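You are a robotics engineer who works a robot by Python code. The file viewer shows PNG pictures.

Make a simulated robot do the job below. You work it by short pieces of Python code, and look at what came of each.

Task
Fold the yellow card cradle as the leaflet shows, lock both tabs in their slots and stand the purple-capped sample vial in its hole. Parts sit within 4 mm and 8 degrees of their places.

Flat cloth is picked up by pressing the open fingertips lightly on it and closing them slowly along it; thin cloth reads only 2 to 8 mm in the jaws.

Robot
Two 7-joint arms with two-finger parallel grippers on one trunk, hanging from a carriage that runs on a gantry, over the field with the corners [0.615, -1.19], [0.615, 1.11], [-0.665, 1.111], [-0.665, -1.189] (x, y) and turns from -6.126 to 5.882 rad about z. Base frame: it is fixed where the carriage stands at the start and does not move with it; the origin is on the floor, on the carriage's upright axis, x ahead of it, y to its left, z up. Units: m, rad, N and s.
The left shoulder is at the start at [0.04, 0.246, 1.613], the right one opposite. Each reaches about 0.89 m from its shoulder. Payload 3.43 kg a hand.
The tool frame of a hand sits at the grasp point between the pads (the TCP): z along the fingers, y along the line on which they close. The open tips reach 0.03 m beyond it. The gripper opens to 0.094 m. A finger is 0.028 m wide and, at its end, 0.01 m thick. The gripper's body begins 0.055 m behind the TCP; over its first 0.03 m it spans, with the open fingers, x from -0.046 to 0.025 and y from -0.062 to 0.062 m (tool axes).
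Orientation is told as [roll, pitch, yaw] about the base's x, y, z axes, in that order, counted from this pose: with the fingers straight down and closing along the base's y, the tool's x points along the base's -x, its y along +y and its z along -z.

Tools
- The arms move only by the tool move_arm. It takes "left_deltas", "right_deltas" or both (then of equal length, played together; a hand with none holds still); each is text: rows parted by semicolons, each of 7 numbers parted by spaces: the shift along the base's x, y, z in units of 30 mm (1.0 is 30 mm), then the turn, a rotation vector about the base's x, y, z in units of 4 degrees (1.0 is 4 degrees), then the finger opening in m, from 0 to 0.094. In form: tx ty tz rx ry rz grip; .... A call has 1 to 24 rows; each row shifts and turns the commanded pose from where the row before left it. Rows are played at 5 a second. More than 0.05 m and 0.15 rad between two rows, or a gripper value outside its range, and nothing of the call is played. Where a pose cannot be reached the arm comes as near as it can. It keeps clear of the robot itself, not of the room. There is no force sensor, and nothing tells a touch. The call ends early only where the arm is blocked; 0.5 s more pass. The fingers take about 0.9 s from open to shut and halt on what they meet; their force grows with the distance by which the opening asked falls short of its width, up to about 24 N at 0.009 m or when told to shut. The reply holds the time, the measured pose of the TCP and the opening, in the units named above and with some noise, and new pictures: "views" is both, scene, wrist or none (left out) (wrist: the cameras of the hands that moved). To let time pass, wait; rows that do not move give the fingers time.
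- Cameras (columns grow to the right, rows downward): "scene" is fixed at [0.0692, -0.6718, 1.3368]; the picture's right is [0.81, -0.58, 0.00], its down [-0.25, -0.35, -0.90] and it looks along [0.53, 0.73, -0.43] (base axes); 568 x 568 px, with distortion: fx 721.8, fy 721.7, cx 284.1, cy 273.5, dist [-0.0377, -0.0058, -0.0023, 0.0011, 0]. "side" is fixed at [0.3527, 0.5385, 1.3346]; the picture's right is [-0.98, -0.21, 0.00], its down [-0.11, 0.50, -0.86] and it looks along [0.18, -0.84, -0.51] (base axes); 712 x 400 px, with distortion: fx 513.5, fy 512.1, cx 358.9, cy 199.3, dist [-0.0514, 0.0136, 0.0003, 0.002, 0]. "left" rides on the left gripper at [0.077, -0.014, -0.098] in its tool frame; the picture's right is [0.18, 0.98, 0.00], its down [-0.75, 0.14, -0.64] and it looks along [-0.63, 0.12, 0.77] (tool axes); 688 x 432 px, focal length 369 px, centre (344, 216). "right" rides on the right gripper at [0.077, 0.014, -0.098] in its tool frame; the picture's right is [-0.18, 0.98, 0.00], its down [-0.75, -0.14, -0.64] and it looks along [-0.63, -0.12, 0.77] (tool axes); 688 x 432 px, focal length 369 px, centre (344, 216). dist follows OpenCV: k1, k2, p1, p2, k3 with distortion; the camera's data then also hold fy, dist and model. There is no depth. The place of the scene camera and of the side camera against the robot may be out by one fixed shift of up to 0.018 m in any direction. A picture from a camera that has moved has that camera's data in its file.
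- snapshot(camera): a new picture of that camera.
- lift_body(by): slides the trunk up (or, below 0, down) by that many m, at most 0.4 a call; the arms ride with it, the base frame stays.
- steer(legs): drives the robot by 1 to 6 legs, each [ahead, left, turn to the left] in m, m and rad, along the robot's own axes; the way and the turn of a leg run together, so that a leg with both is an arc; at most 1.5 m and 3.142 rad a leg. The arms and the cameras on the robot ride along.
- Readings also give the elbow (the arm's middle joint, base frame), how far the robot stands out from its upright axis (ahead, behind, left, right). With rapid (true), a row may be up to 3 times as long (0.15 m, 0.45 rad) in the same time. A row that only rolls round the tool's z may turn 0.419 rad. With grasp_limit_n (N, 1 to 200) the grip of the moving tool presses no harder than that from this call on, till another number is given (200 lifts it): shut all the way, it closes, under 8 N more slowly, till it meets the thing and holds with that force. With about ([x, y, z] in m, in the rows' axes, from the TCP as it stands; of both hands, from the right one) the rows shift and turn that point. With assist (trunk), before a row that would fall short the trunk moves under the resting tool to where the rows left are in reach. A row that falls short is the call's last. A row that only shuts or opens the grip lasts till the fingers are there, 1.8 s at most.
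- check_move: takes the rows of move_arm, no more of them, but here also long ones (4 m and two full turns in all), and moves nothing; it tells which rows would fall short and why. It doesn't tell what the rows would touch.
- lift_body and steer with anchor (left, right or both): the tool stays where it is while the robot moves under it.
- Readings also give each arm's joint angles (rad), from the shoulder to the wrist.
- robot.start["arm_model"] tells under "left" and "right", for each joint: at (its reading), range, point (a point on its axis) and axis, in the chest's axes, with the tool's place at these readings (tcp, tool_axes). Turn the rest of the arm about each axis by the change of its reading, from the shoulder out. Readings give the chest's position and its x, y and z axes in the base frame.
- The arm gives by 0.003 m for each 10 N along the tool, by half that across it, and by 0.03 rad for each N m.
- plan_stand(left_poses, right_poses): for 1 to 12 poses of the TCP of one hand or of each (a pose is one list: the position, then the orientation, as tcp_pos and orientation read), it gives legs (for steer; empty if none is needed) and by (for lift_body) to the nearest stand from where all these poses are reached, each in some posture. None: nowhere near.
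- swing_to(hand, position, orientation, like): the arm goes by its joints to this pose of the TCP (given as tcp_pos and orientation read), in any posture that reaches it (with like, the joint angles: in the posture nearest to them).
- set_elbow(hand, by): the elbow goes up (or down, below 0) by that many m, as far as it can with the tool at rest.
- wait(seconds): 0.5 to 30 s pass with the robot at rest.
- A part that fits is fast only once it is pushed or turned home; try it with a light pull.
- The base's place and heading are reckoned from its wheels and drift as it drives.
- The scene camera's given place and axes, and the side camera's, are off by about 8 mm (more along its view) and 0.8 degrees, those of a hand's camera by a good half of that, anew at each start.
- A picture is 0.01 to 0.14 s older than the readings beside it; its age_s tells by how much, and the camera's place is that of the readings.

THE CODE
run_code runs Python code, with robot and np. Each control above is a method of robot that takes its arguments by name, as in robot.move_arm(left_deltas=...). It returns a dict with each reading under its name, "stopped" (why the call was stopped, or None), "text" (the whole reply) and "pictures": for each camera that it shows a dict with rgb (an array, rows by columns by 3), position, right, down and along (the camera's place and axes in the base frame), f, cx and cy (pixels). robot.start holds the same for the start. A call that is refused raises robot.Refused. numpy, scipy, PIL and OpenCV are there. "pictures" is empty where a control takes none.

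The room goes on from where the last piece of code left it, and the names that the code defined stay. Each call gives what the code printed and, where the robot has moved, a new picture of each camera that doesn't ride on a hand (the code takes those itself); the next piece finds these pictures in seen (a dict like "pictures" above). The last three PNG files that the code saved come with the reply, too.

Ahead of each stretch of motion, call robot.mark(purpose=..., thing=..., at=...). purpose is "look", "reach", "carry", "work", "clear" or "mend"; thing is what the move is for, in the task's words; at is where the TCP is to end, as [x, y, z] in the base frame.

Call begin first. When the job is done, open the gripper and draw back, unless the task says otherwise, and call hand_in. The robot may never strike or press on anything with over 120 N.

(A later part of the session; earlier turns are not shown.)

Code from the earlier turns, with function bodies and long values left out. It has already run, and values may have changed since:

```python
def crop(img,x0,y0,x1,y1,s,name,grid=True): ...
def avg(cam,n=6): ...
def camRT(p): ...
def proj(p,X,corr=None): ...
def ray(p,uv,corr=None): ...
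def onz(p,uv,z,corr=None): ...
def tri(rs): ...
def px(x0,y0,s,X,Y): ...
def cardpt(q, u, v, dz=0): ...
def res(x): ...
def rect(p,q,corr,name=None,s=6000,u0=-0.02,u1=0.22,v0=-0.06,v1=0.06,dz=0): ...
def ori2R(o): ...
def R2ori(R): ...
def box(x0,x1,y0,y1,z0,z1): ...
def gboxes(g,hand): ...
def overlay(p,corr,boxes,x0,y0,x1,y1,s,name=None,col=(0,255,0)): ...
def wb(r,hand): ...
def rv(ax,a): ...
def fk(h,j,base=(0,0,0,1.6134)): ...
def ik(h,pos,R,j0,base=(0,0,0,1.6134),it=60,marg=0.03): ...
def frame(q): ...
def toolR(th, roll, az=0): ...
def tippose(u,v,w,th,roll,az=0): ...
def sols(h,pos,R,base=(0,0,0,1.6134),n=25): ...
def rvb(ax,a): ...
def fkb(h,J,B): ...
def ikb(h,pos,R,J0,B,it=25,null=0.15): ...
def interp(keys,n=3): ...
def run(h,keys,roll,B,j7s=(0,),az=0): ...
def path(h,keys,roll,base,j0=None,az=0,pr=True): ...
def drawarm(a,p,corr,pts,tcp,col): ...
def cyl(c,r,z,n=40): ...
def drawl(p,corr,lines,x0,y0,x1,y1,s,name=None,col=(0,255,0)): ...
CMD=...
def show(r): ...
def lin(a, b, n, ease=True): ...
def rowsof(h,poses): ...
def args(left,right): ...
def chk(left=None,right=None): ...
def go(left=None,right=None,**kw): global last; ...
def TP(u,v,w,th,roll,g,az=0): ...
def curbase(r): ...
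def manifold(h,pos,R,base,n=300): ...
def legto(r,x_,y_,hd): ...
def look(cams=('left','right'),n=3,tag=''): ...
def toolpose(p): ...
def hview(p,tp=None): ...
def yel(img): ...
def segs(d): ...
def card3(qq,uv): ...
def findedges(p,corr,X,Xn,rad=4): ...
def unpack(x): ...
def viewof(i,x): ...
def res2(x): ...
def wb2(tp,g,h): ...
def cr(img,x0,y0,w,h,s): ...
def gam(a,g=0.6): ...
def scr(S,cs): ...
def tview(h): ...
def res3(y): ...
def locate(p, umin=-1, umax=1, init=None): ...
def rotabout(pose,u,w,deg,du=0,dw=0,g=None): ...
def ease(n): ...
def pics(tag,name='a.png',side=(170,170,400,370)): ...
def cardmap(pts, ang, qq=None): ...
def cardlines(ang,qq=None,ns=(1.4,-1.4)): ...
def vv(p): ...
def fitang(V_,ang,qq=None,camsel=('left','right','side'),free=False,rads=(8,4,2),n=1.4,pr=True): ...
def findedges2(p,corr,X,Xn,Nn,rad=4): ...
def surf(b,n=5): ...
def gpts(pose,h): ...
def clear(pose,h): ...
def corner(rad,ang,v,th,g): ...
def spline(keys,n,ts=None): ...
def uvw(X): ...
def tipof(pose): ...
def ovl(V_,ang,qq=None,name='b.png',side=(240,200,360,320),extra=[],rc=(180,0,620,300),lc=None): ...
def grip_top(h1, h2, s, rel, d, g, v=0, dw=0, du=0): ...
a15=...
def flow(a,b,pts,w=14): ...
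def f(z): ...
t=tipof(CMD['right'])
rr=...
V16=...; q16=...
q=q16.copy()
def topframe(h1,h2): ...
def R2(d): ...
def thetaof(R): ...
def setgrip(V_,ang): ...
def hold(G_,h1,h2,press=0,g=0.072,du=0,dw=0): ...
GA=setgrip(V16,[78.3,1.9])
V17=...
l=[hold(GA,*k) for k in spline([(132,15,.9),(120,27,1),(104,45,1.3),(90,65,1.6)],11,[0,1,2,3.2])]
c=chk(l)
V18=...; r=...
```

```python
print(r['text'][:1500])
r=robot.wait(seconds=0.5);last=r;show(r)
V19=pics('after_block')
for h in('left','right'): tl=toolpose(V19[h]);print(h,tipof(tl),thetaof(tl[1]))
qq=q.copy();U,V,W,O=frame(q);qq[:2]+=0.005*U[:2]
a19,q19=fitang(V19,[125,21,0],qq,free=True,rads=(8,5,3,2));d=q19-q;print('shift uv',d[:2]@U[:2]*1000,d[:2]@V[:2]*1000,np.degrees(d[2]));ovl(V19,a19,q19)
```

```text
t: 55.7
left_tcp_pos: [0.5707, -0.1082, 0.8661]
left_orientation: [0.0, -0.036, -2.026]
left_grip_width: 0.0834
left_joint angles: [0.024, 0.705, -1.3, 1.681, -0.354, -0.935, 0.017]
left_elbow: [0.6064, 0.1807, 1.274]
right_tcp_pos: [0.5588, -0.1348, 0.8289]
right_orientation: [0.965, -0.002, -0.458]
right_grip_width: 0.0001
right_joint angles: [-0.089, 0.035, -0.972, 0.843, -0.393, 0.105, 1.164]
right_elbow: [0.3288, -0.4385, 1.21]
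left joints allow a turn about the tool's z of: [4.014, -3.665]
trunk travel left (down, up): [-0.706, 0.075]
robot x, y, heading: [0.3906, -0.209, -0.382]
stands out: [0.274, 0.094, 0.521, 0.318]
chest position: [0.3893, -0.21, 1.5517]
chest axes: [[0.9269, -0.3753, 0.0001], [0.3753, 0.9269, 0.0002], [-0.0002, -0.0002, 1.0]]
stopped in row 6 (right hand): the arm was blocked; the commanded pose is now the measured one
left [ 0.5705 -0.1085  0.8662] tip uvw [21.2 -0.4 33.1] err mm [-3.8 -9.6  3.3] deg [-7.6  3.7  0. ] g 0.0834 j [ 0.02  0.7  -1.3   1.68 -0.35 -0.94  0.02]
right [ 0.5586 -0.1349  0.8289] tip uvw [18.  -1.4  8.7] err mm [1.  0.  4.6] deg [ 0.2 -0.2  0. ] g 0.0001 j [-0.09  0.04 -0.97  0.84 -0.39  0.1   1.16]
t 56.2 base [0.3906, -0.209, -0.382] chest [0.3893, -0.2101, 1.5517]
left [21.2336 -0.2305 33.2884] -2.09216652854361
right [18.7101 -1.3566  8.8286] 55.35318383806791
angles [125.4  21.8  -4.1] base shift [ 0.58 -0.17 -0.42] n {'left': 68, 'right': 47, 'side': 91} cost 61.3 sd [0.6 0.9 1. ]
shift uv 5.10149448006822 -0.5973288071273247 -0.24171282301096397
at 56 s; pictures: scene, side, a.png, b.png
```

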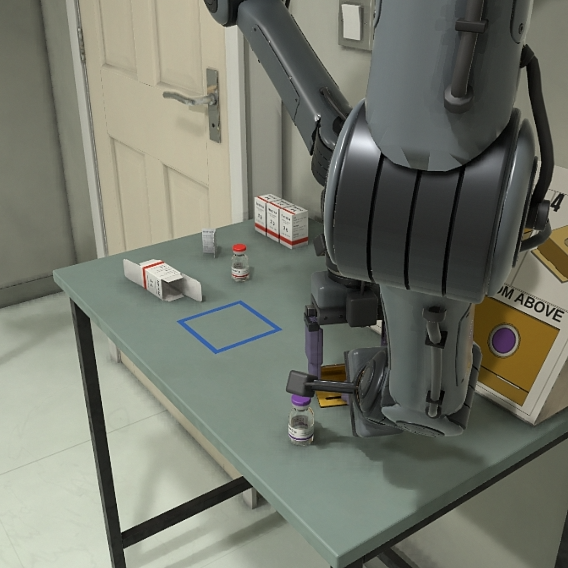

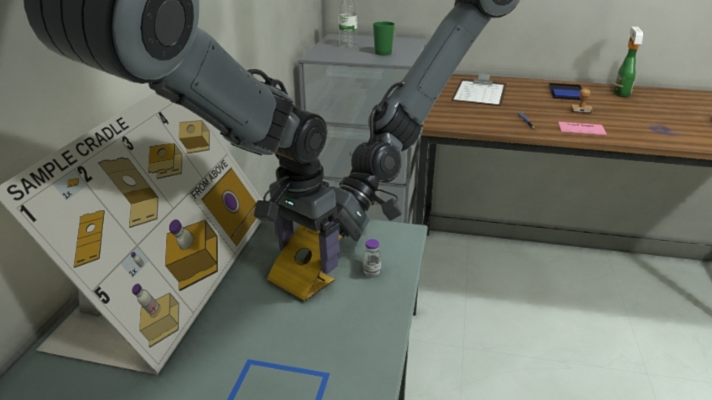

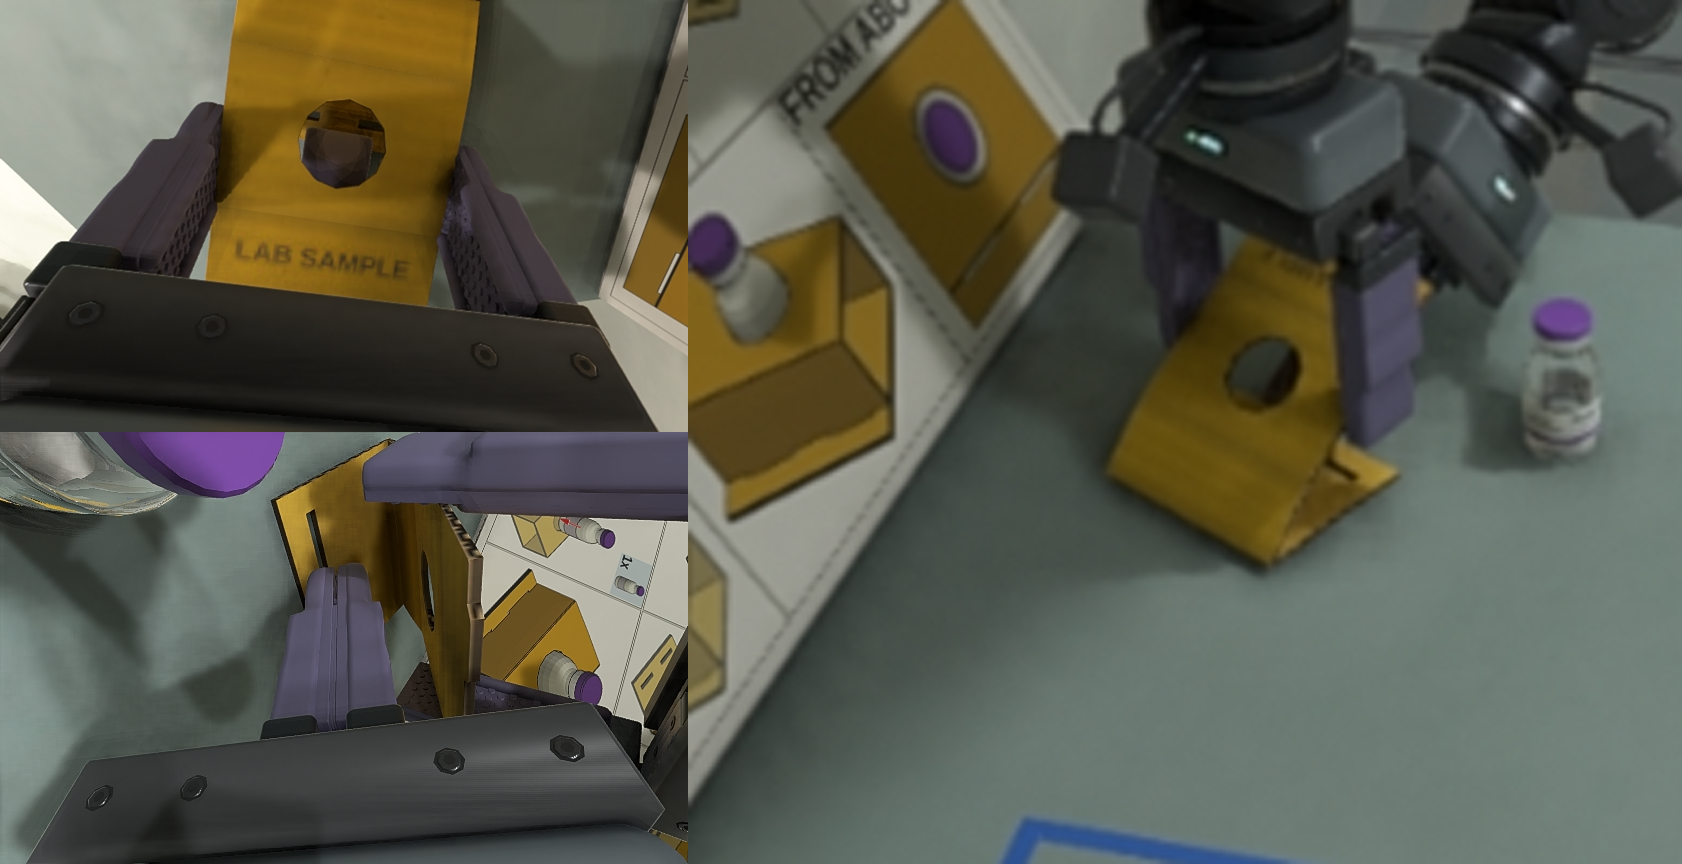

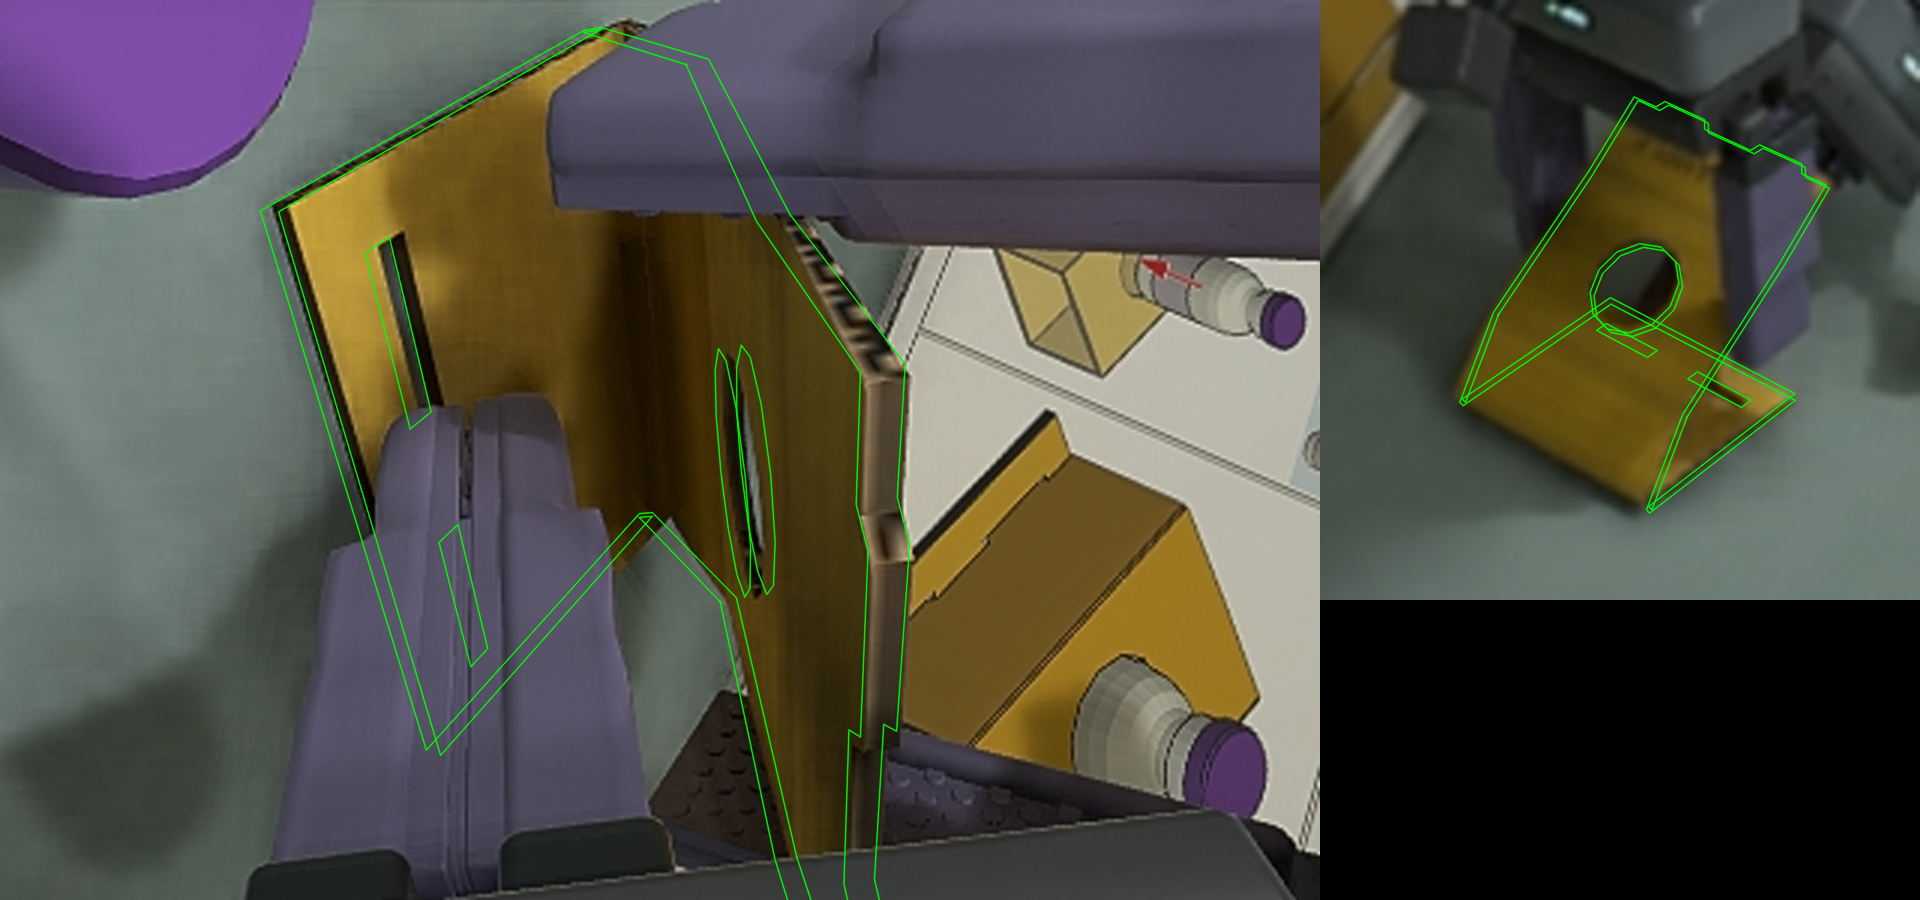

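```python
for h,g in(('left',0.072),('right',0.0)):
    a,b=toolpose(V18[h]),toolpose(V19[h]);CMD[h]=[(a[0]+b[0])/2,b[1],g]
CMD['right'][0]=CMD['right'][0]+[0,0,-0.0005]
q=q19.copy();U,V,W,O=frame(q);q[:2]+=0.0005*U[:2];q[2]=q16[2]
GA['bias']=np.zeros(3);GA['dth']=0;GA['v']=tipof(CMD['left'])[1]
print(tipof(CMD['left']),tipof(CMD['right']))
tR=tipof(CMD['right'])
l=lin(CMD['left'],hold(GA,124,22,0.8),3);l+=[l[-1]]*2
rr=[TP(tR[0],tR[1],w,55,-90,0) for w in(tR[2],tR[2],7,5.6,4.9)]
print(tipof(l[-1]))
robot.mark(purpose='mend',thing='yellow card cradle',at=list(l[-1][0]))
r=go(l,rr)
V20=pics('reseat')
for h in('left','right'): tl=toolpose(V20[h]);print(h,tipof(tl),thetaof(tl[1]))
a20,q20=fitang(V20,[124,22,0],q,free=True,rads=(8,5,3,2));d=q20-q;print('shift uv',d[:2]@U[:2]*1000,d[:2]@V[:2]*1000,np.degrees(d[2]));ovl(V20,a20,q20)
```

```text
[15.8326  0.3514 33.2397] [13.2181 -0.8129  8.3254]
[19.3485  0.3514 31.1457]
left [ 0.5721 -0.1051  0.8634] tip uvw [19.2  0.2 30.3] err mm [-0.  -0.3 -0.8] deg [ 0.1 -0.1  0.1] g 0.0834 j [ 0.02  0.71 -1.3   1.68 -0.35 -0.92  0.01]
right [ 0.5577 -0.135   0.8264] tip uvw [11.9 -0.1  6.2] err mm [-1.3 -0.9  1.2] deg [ 0.1 -0.2 -0.1] g 0.0001 j [-0.08  0.03 -0.97  0.83 -0.39  0.11  1.16]
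t 57.3 base [0.3906, -0.2091, -0.382] chest [0.3891, -0.2104, 1.5519]
left [18.3325 -0.0192 30.6017] -2.3878550158237815
right [12.8365 -0.0051  6.4038] 55.2382042195959
angles [125.4  22.8  -8. ] base shift [ 0.06  1.56 -0.05] n {'left': 79, 'right': 45, 'side': 87} cost 30.7 sd [0.5 0.8 2.1]
shift uv 1.4241520999483221 0.6353382066650292 -0.030494672541078138
at 57 s; pictures: scene, side, a.png, b.png
```

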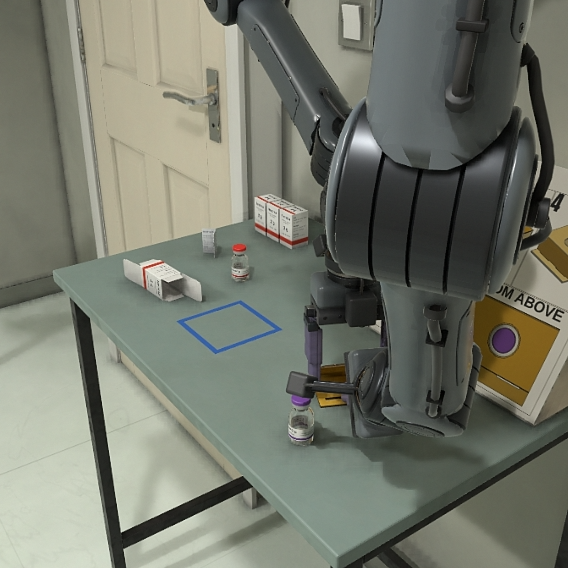

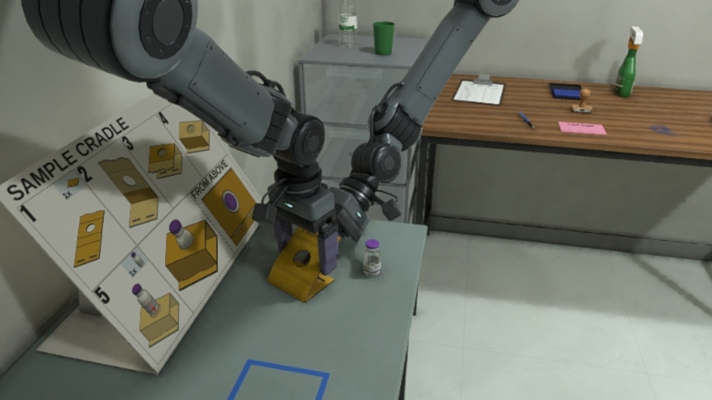

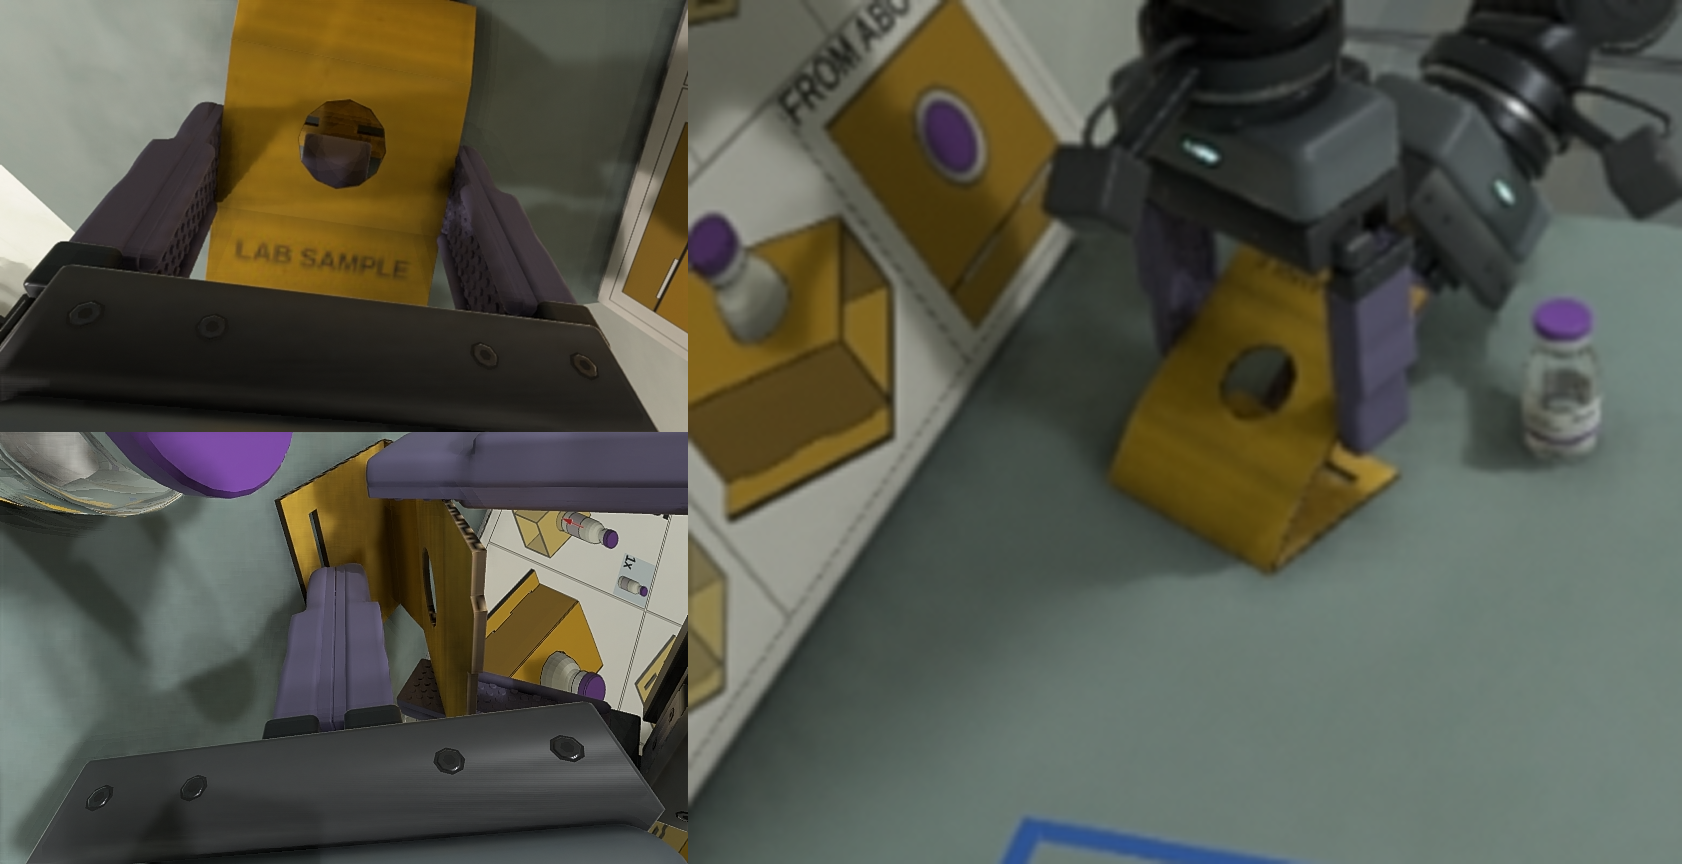

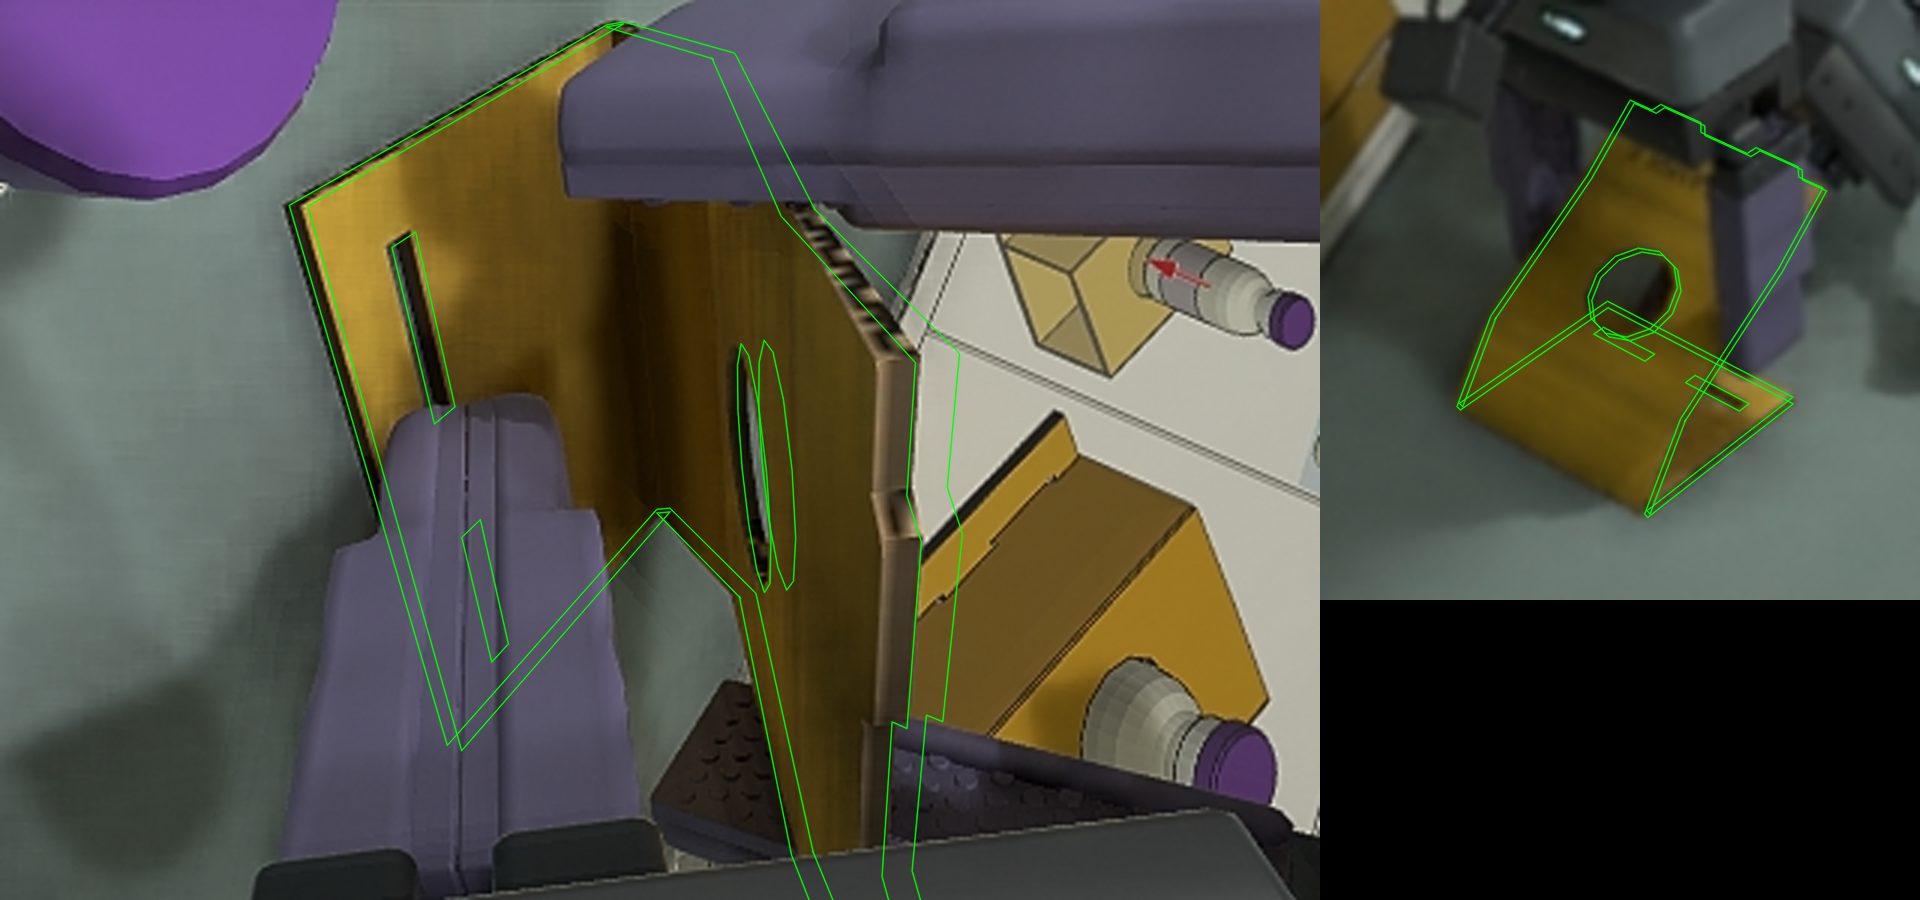

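```python
q[:2]+=0.001*U[:2]+0.0003*V[:2]
GA['v']=tipof(CMD['left'])[1];GA['bias']=np.array([-0.5,0,-0.3])
l=[hold(GA,*k) for k in spline([(125,21,.6),(115,32,.8),(102,48,1.1),(90,65,1.3)],10,[0,1,2,3.3])]
print(np.round([tipof(p) for p in [CMD['left']]+l],1))
robot.mark(purpose='work',thing='yellow card cradle',at=list(l[-1][0]))
r=go(l)
V21=pics('fold2b');a21,q21=fitang(V21,[90,65,0],q,free=True,rads=(10,6,3,2));setgrip(V21,a21);ovl(V21,a21,q21)
d=q21-q;print('shift uv',d[:2]@U[:2]*1000,d[:2]@V[:2]*1000,np.degrees(d[2]))
print(flow(V17['left']['rgb'],V21['left']['rgb'],[(270,257),(390,266)]))
```

```text
[[18.3  0.1 31.1]
 [20.6  0.1 32.1]
 [22.2  0.1 32.7]
 [23.9  0.1 33.2]
 [25.9  0.1 33.6]
 [28.1  0.1 33.7]
 [30.1  0.1 33.4]
 [31.9  0.1 33. ]
 [33.5  0.1 32.5]
 [35.   0.1 31.8]
 [36.2  0.1 31. ]]
left [ 0.5782 -0.0944  0.8643] tip uvw [35.2 -0.9 31.4] err mm [ 0.3 -1.4  0.4] deg [ 0.2 -0.2 -0.1] g 0.0834 j [ 0.03  0.67 -1.31  1.66 -0.36 -1.1   0.02]
right [ 0.559  -0.1333  0.8275] tip uvw [13.  -0.8  7.4] err mm [-0.   0.8  2.3] deg [ 0.3 -0.2 -0.2] g 0.0001 j [-0.08  0.03 -0.97  0.83 -0.39  0.11  1.16]
t 59.5 base [0.3906, -0.209, -0.382] chest [0.3892, -0.2103, 1.5518]
angles [91.8 65.3 -5.7] base shift [0.73 1.33 0.15] n {'left': 62, 'right': 45, 'side': 100} cost 32.3 sd [0.4 0.7 2.1]
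{'loc': array([30.9441, 11.8546]), 'rel': np.float64(150.36658817635802), 'bias': array([-1.1165, -0.5348,  0.164 ]), 'dth': np.float64(0.26729234225486564), 'v': np.float64(0.05557199369593502)}
shift uv 1.5153002546140921 -0.06024768134559165 0.08421522490701623
[[ 0.0192 -0.214   0.9921]
 [-0.0183 -0.159   0.9964]]
at 59 s; pictures: scene, side, a.png, b.png
```

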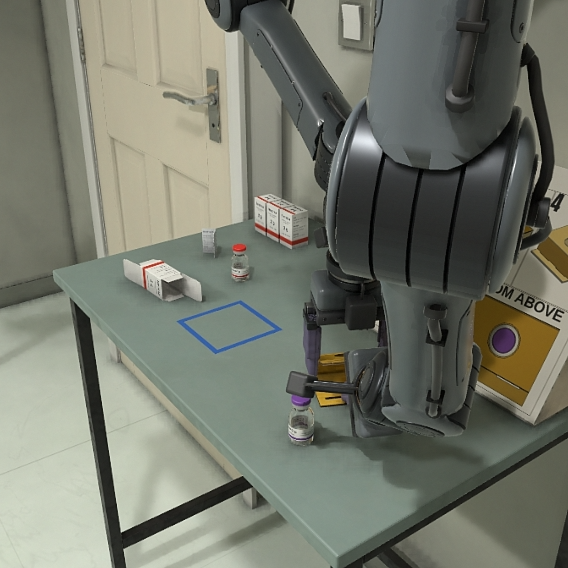

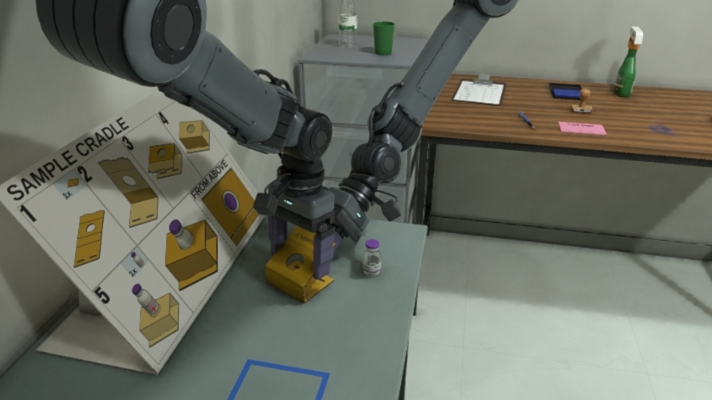

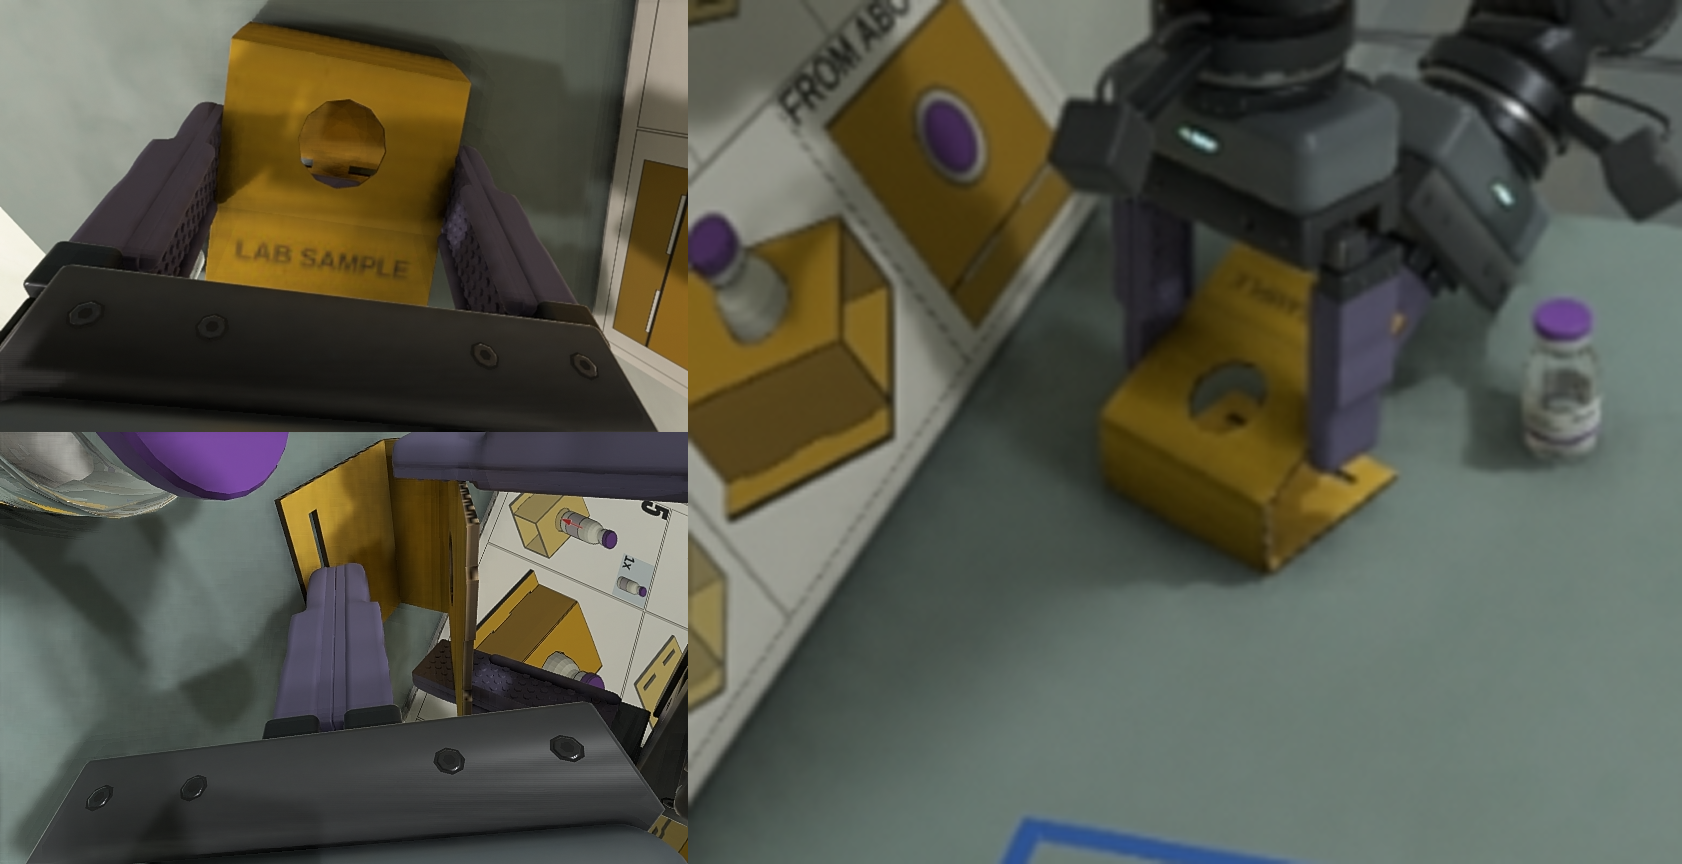

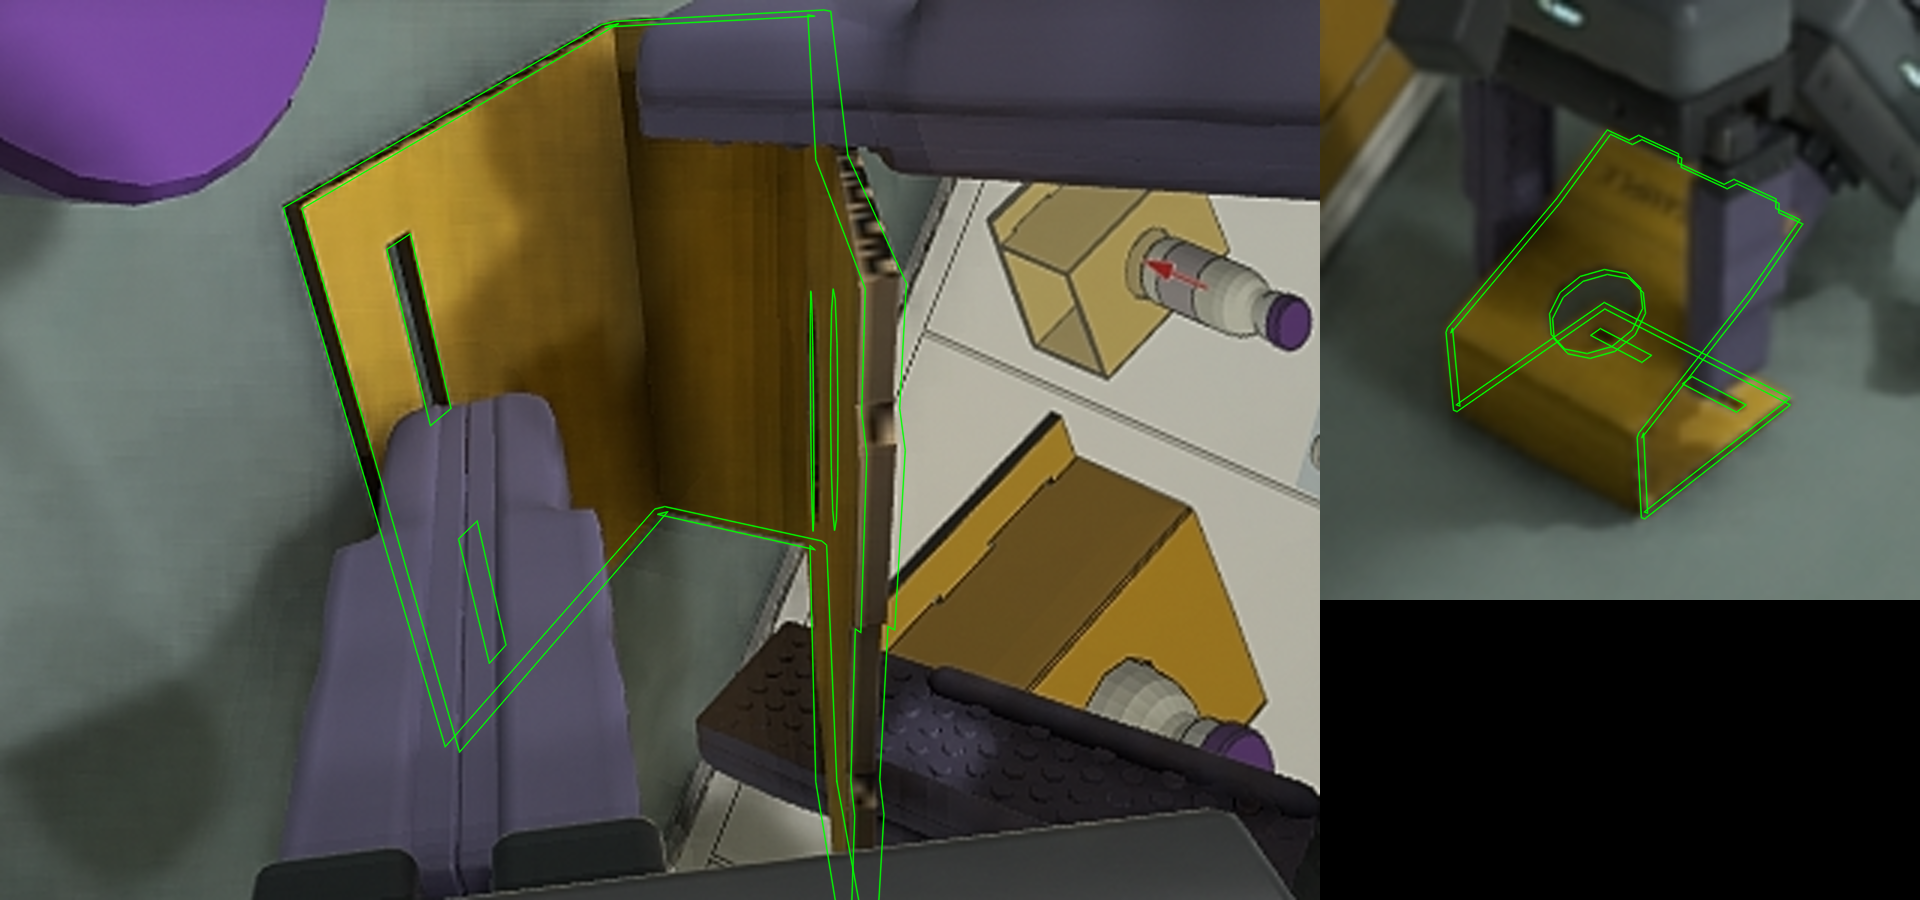

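```python
q[:2]+=0.0008*U[:2]
GA['v']=tipof(CMD['left'])[1];GA['bias']=np.array([-0.6,0,0])
l=[hold(GA,*k) for k in spline([(91,64,1.3),(91,54,.8),(91,41,.3)],5)]
l.append((l[-1][0],l[-1][1],0.094));l.append(l[-1])
gr=grip_top(90,36,35,179,7.5,0.094,v=GA['v']+0.5,du=0.5)
l+=lin(l[-1],gr,7)
print(np.round([np.r_[tipof(p),thetaof(p[1])] for p in l],1),clear(gr,'left'))
c=chk(l)
if 'every row' in c['text']:
    robot.mark(purpose='reach',thing='yellow card cradle',at=list(l[-1][0]))
    r=go(l)
    V22=pics('regrip');a22,q22=fitang(V22,[90,36,0],q,free=True,rads=(10,6,3,2));setgrip(V22,a22);ovl(V22,a22,q22)
    d=q22-q;print('shift uv',d[:2]@U[:2]*1000,d[:2]@V[:2]*1000,np.degrees(d[2]))
```

```text
[[ 36.    0.1  33.    2.8]
 [ 36.4   0.1  35.6  -1.4]
 [ 37.    0.1  38.4  -5.9]
 [ 37.9   0.1  41.4 -11. ]
 [ 39.2   0.1  44.6 -16.6]
 [ 39.2   0.1  44.6 -16.6]
 [ 39.2   0.1  44.6 -16.6]
 [ 39.3   0.1  45.  -20.1]
 [ 39.6   0.2  45.8 -25.2]
 [ 40.    0.3  47.1 -31.5]
 [ 40.7   0.4  48.9 -38.1]
 [ 41.5   0.4  50.8 -44.4]
 [ 42.4   0.5  52.5 -49.5]
 [ 43.1   0.6  53.8 -53. ]] [ 45.  56.  69. 163.  78.]
every row is in reach
left [ 0.5927 -0.0617  0.8727] tip uvw [42.8  0.6 51.4] err mm [-0.2 -0.4 -2.2] deg [ 0.1 -0.4 -0.2] g 0.094 j [ 0.02  0.87 -1.22  1.32 -0.45  0.44 -0.16]
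right [ 0.559  -0.1333  0.8275] tip uvw [12.2 -0.8  7.3] err mm [-0.   0.8  2.3] deg [ 0.3 -0.1 -0.2] g 0.0001 j [-0.08  0.03 -0.97  0.83 -0.39  0.11  1.16]
t 63.0 base [0.3906, -0.209, -0.382] chest [0.3893, -0.2101, 1.5518]
angles [89.  36.5 -2.5] base shift [ 0.23  0.8  -0.07] n {'left': 96, 'right': 121, 'side': 70} cost 27.8 sd [0.4 0.6 0.5]
{'loc': array([33.2099,  9.5468]), 'rel': np.float64(178.19802584271517), 'bias': array([-0.4171, -0.0449, -2.3037]), 'dth': np.float64(0.279496156905104), 'v': np.float64(0.5589469313697737)}
shift uv 0.8185872354925608 0.15347024013576993 -0.03776647046204419
at 63 s; pictures: scene, side, a.png, b.png
```

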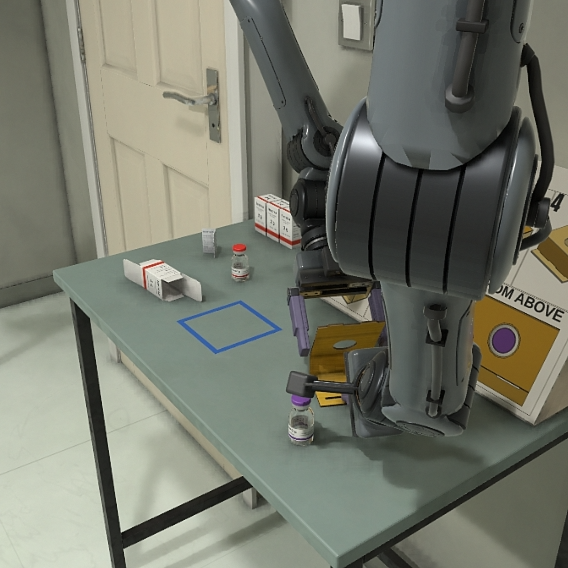

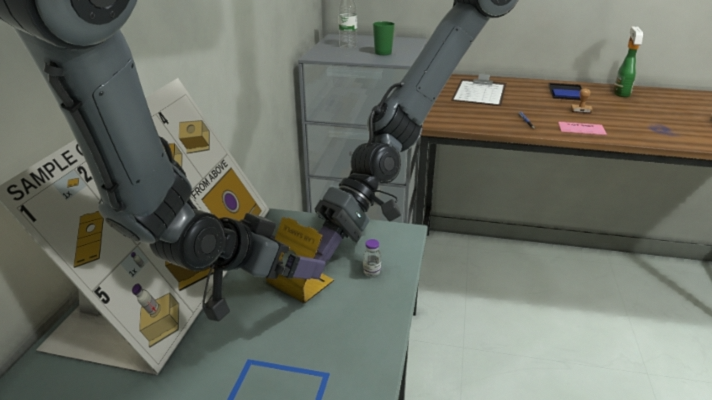

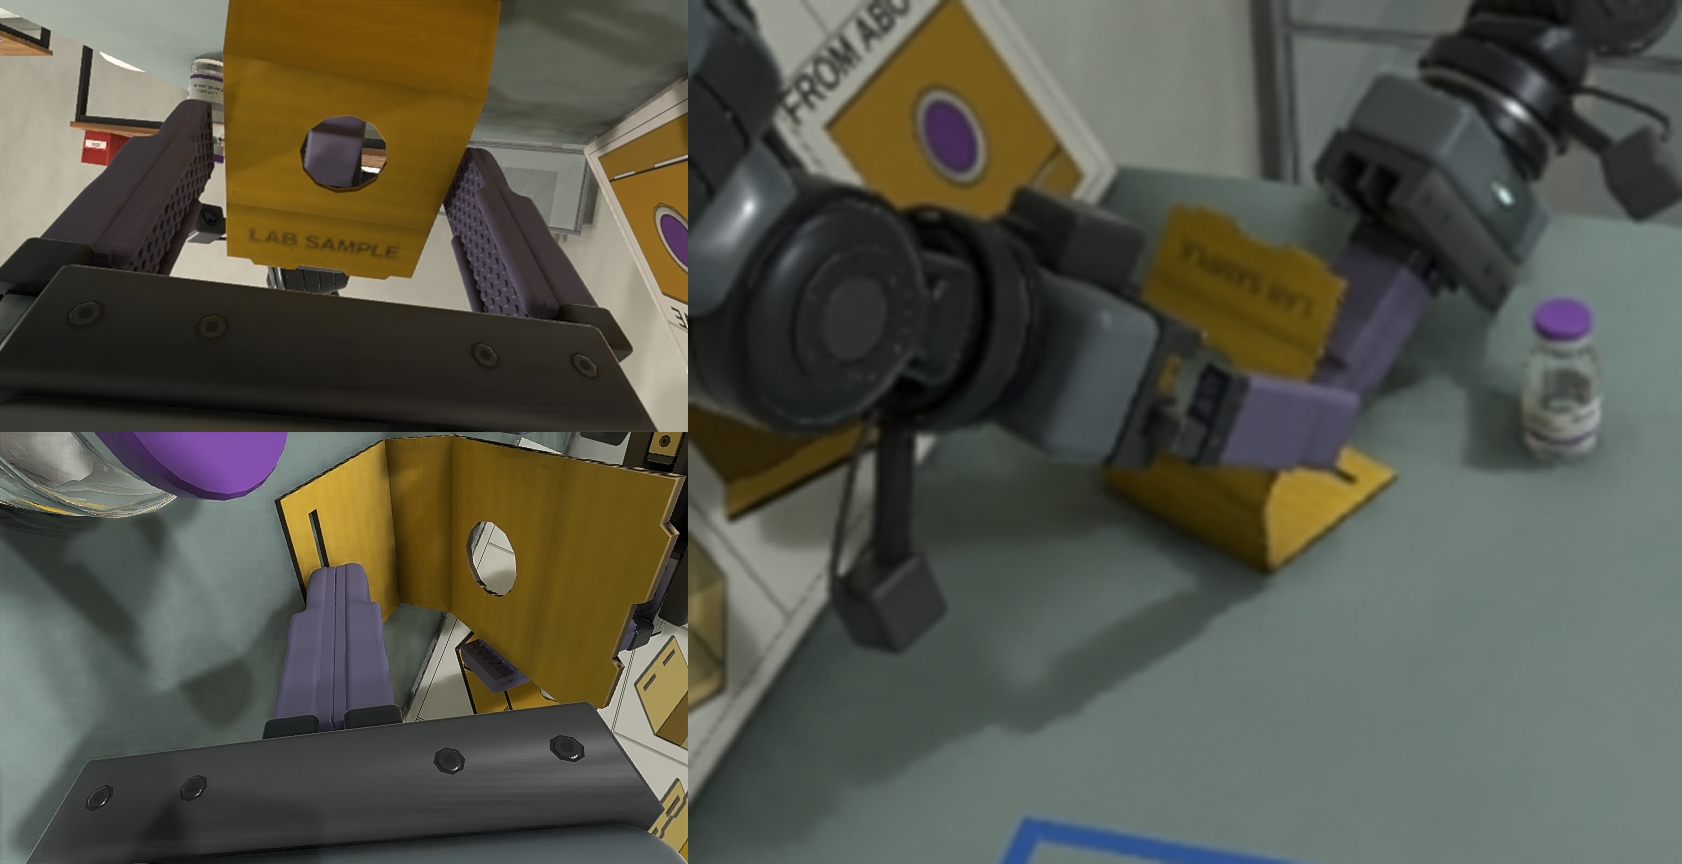

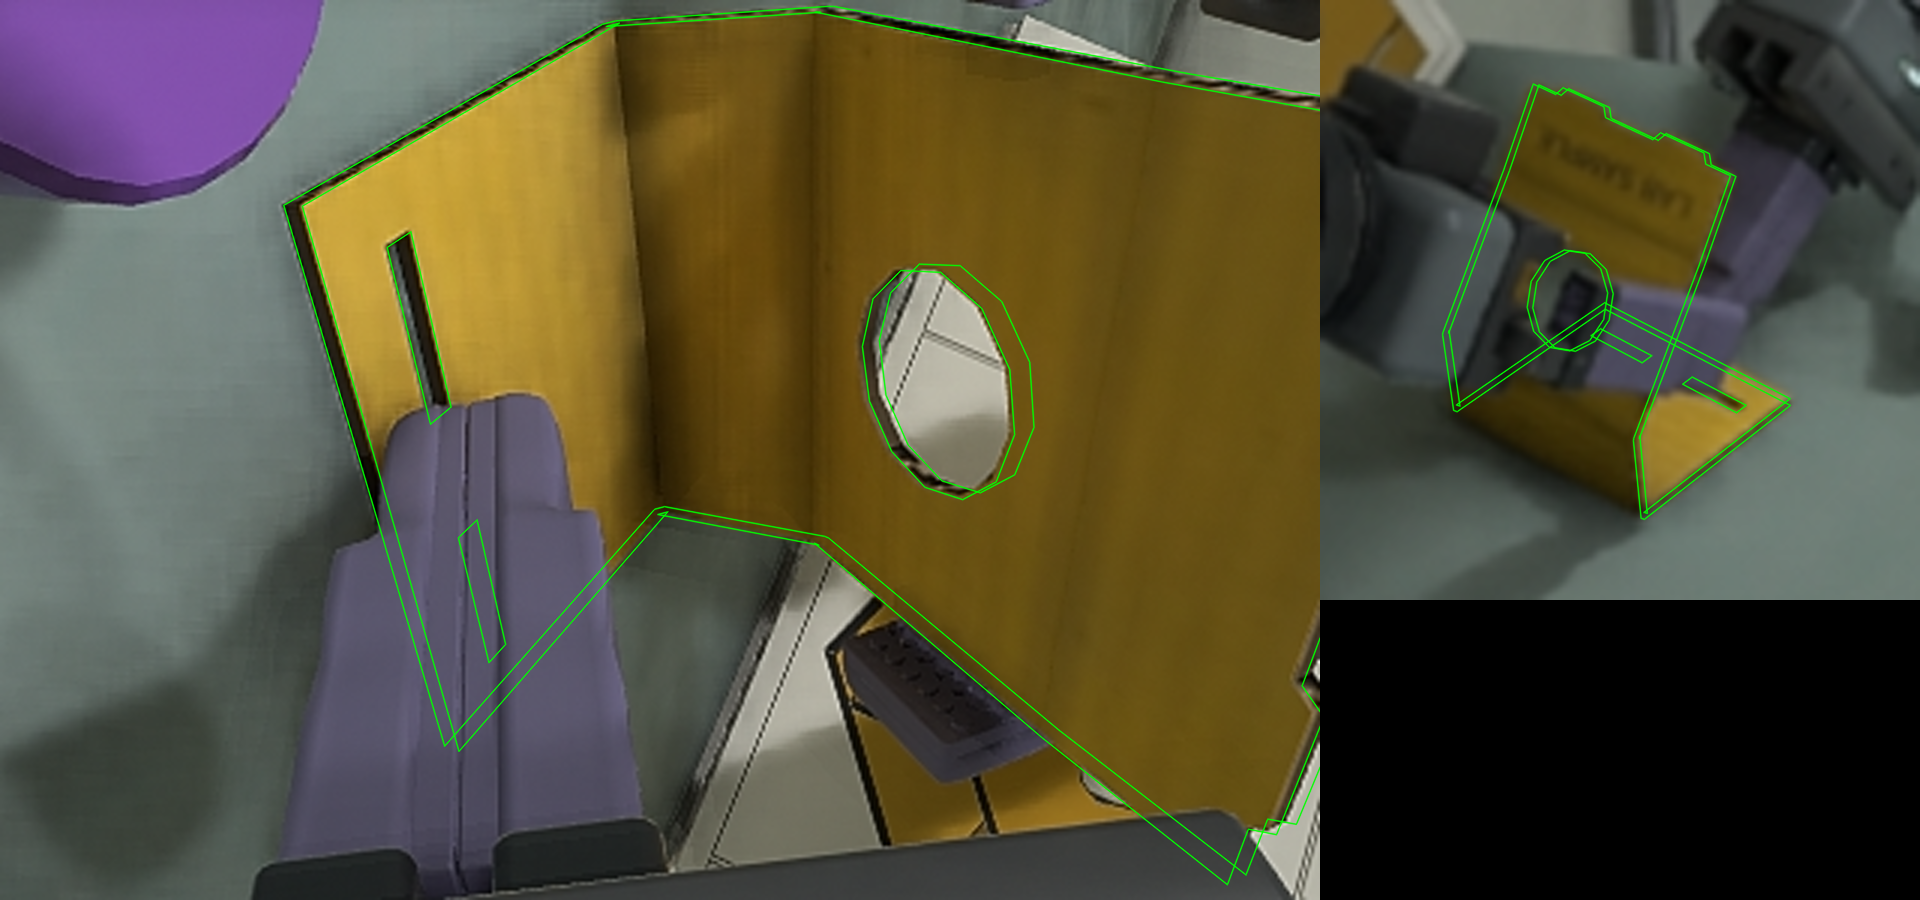

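```python
q[:2]+=0.0005*U[:2]
robot.mark(purpose='reach',thing='yellow card cradle',at=list(CMD['left'][0]))
r=go([(CMD['left'][0],CMD['left'][1],0.072)])
t=tipof(CMD['right'])
rr=[TP(u,v,w,55,-90,0) for u,v,w in spline([t,(t[0]-2,t[1],13),(-12,0,32),(-27,0,55),(-30,0,68)],9,[0,1,2,3,4])]
print([clear(p,'right') for p in rr[::3]])
robot.mark(purpose='clear',thing='yellow card cradle',at=list(rr[-1][0]))
r=go(None,rr)
V23=pics('g4');a23,q23=fitang(V23,a22,q,free=True,rads=(10,6,3,2));GB=setgrip(V23,a23);ovl(V23,a23,q23)
d=q23-q;print('shift uv',d[:2]@U[:2]*1000,d[:2]@V[:2]*1000,np.degrees(d[2]),'right',tipof(toolpose(V23['right'])))
```

```text
left [ 0.5932 -0.0603  0.8737] tip uvw [43.8  0.7 52.4] err mm [ 0.3  1.  -1.2] deg [ 0.1 -0.4 -0.1] g 0.0829 j [ 0.01  0.87 -1.22  1.32 -0.45  0.44 -0.16]
right [ 0.5589 -0.1331  0.8275] tip uvw [11.9 -0.5  7.4] err mm [-0.1  1.   2.3] deg [ 0.5 -0.  -0.1] g 0.0001 j [-0.08  0.03 -0.97  0.83 -0.39  0.11  1.16]
t 64.4 base [0.3906, -0.209, -0.382] chest [0.3895, -0.2102, 1.5518]
[array([  2.,  18., 109., 363.,  27.]), array([ 22.,  38., 126., 380.,  45.]), array([ 51.,  67., 148., 400.,  47.])]
left [ 0.5918 -0.0607  0.874 ] tip uvw [42.9  1.8 52.7] err mm [-1.1  0.6 -0.9] deg [ 0.3 -0.4 -0.1] g 0.0829 j [ 0.01  0.87 -1.22  1.32 -0.45  0.44 -0.16]
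right [ 0.5391 -0.1691  0.8853] tip uvw [-29.3   1.4  64.9] err mm [-0.9  1.3 -3. ] deg [-0.1  0.1  0. ] g 0.0001 j [-0.23  0.25 -0.91  1.3  -0.44 -0.09  1.24]
t 66.6 base [0.3906, -0.209, -0.382] chest [0.3891, -0.2102, 1.5517]
angles [88.3 37.3 -2.7] base shift [-1.98  1.04  0.36] n {'left': 87, 'right': 130, 'side': 73} cost 25.6 sd [0.5 0.6 0.5]
{'loc': array([33.9083,  9.361 ]), 'rel': np.float64(178.20401714757475), 'bias': array([ 0.163 ,  1.613 , -1.6806]), 'dth': np.float64(0.36697219202071096), 'v': np.float64(0.5610562674159322)}
shift uv 0.054611683815560294 2.2371975918291973 0.20681621087321042 right [-29.0675   1.7089  65.7047]
at 67 s; pictures: scene, side, a.png, b.png
```

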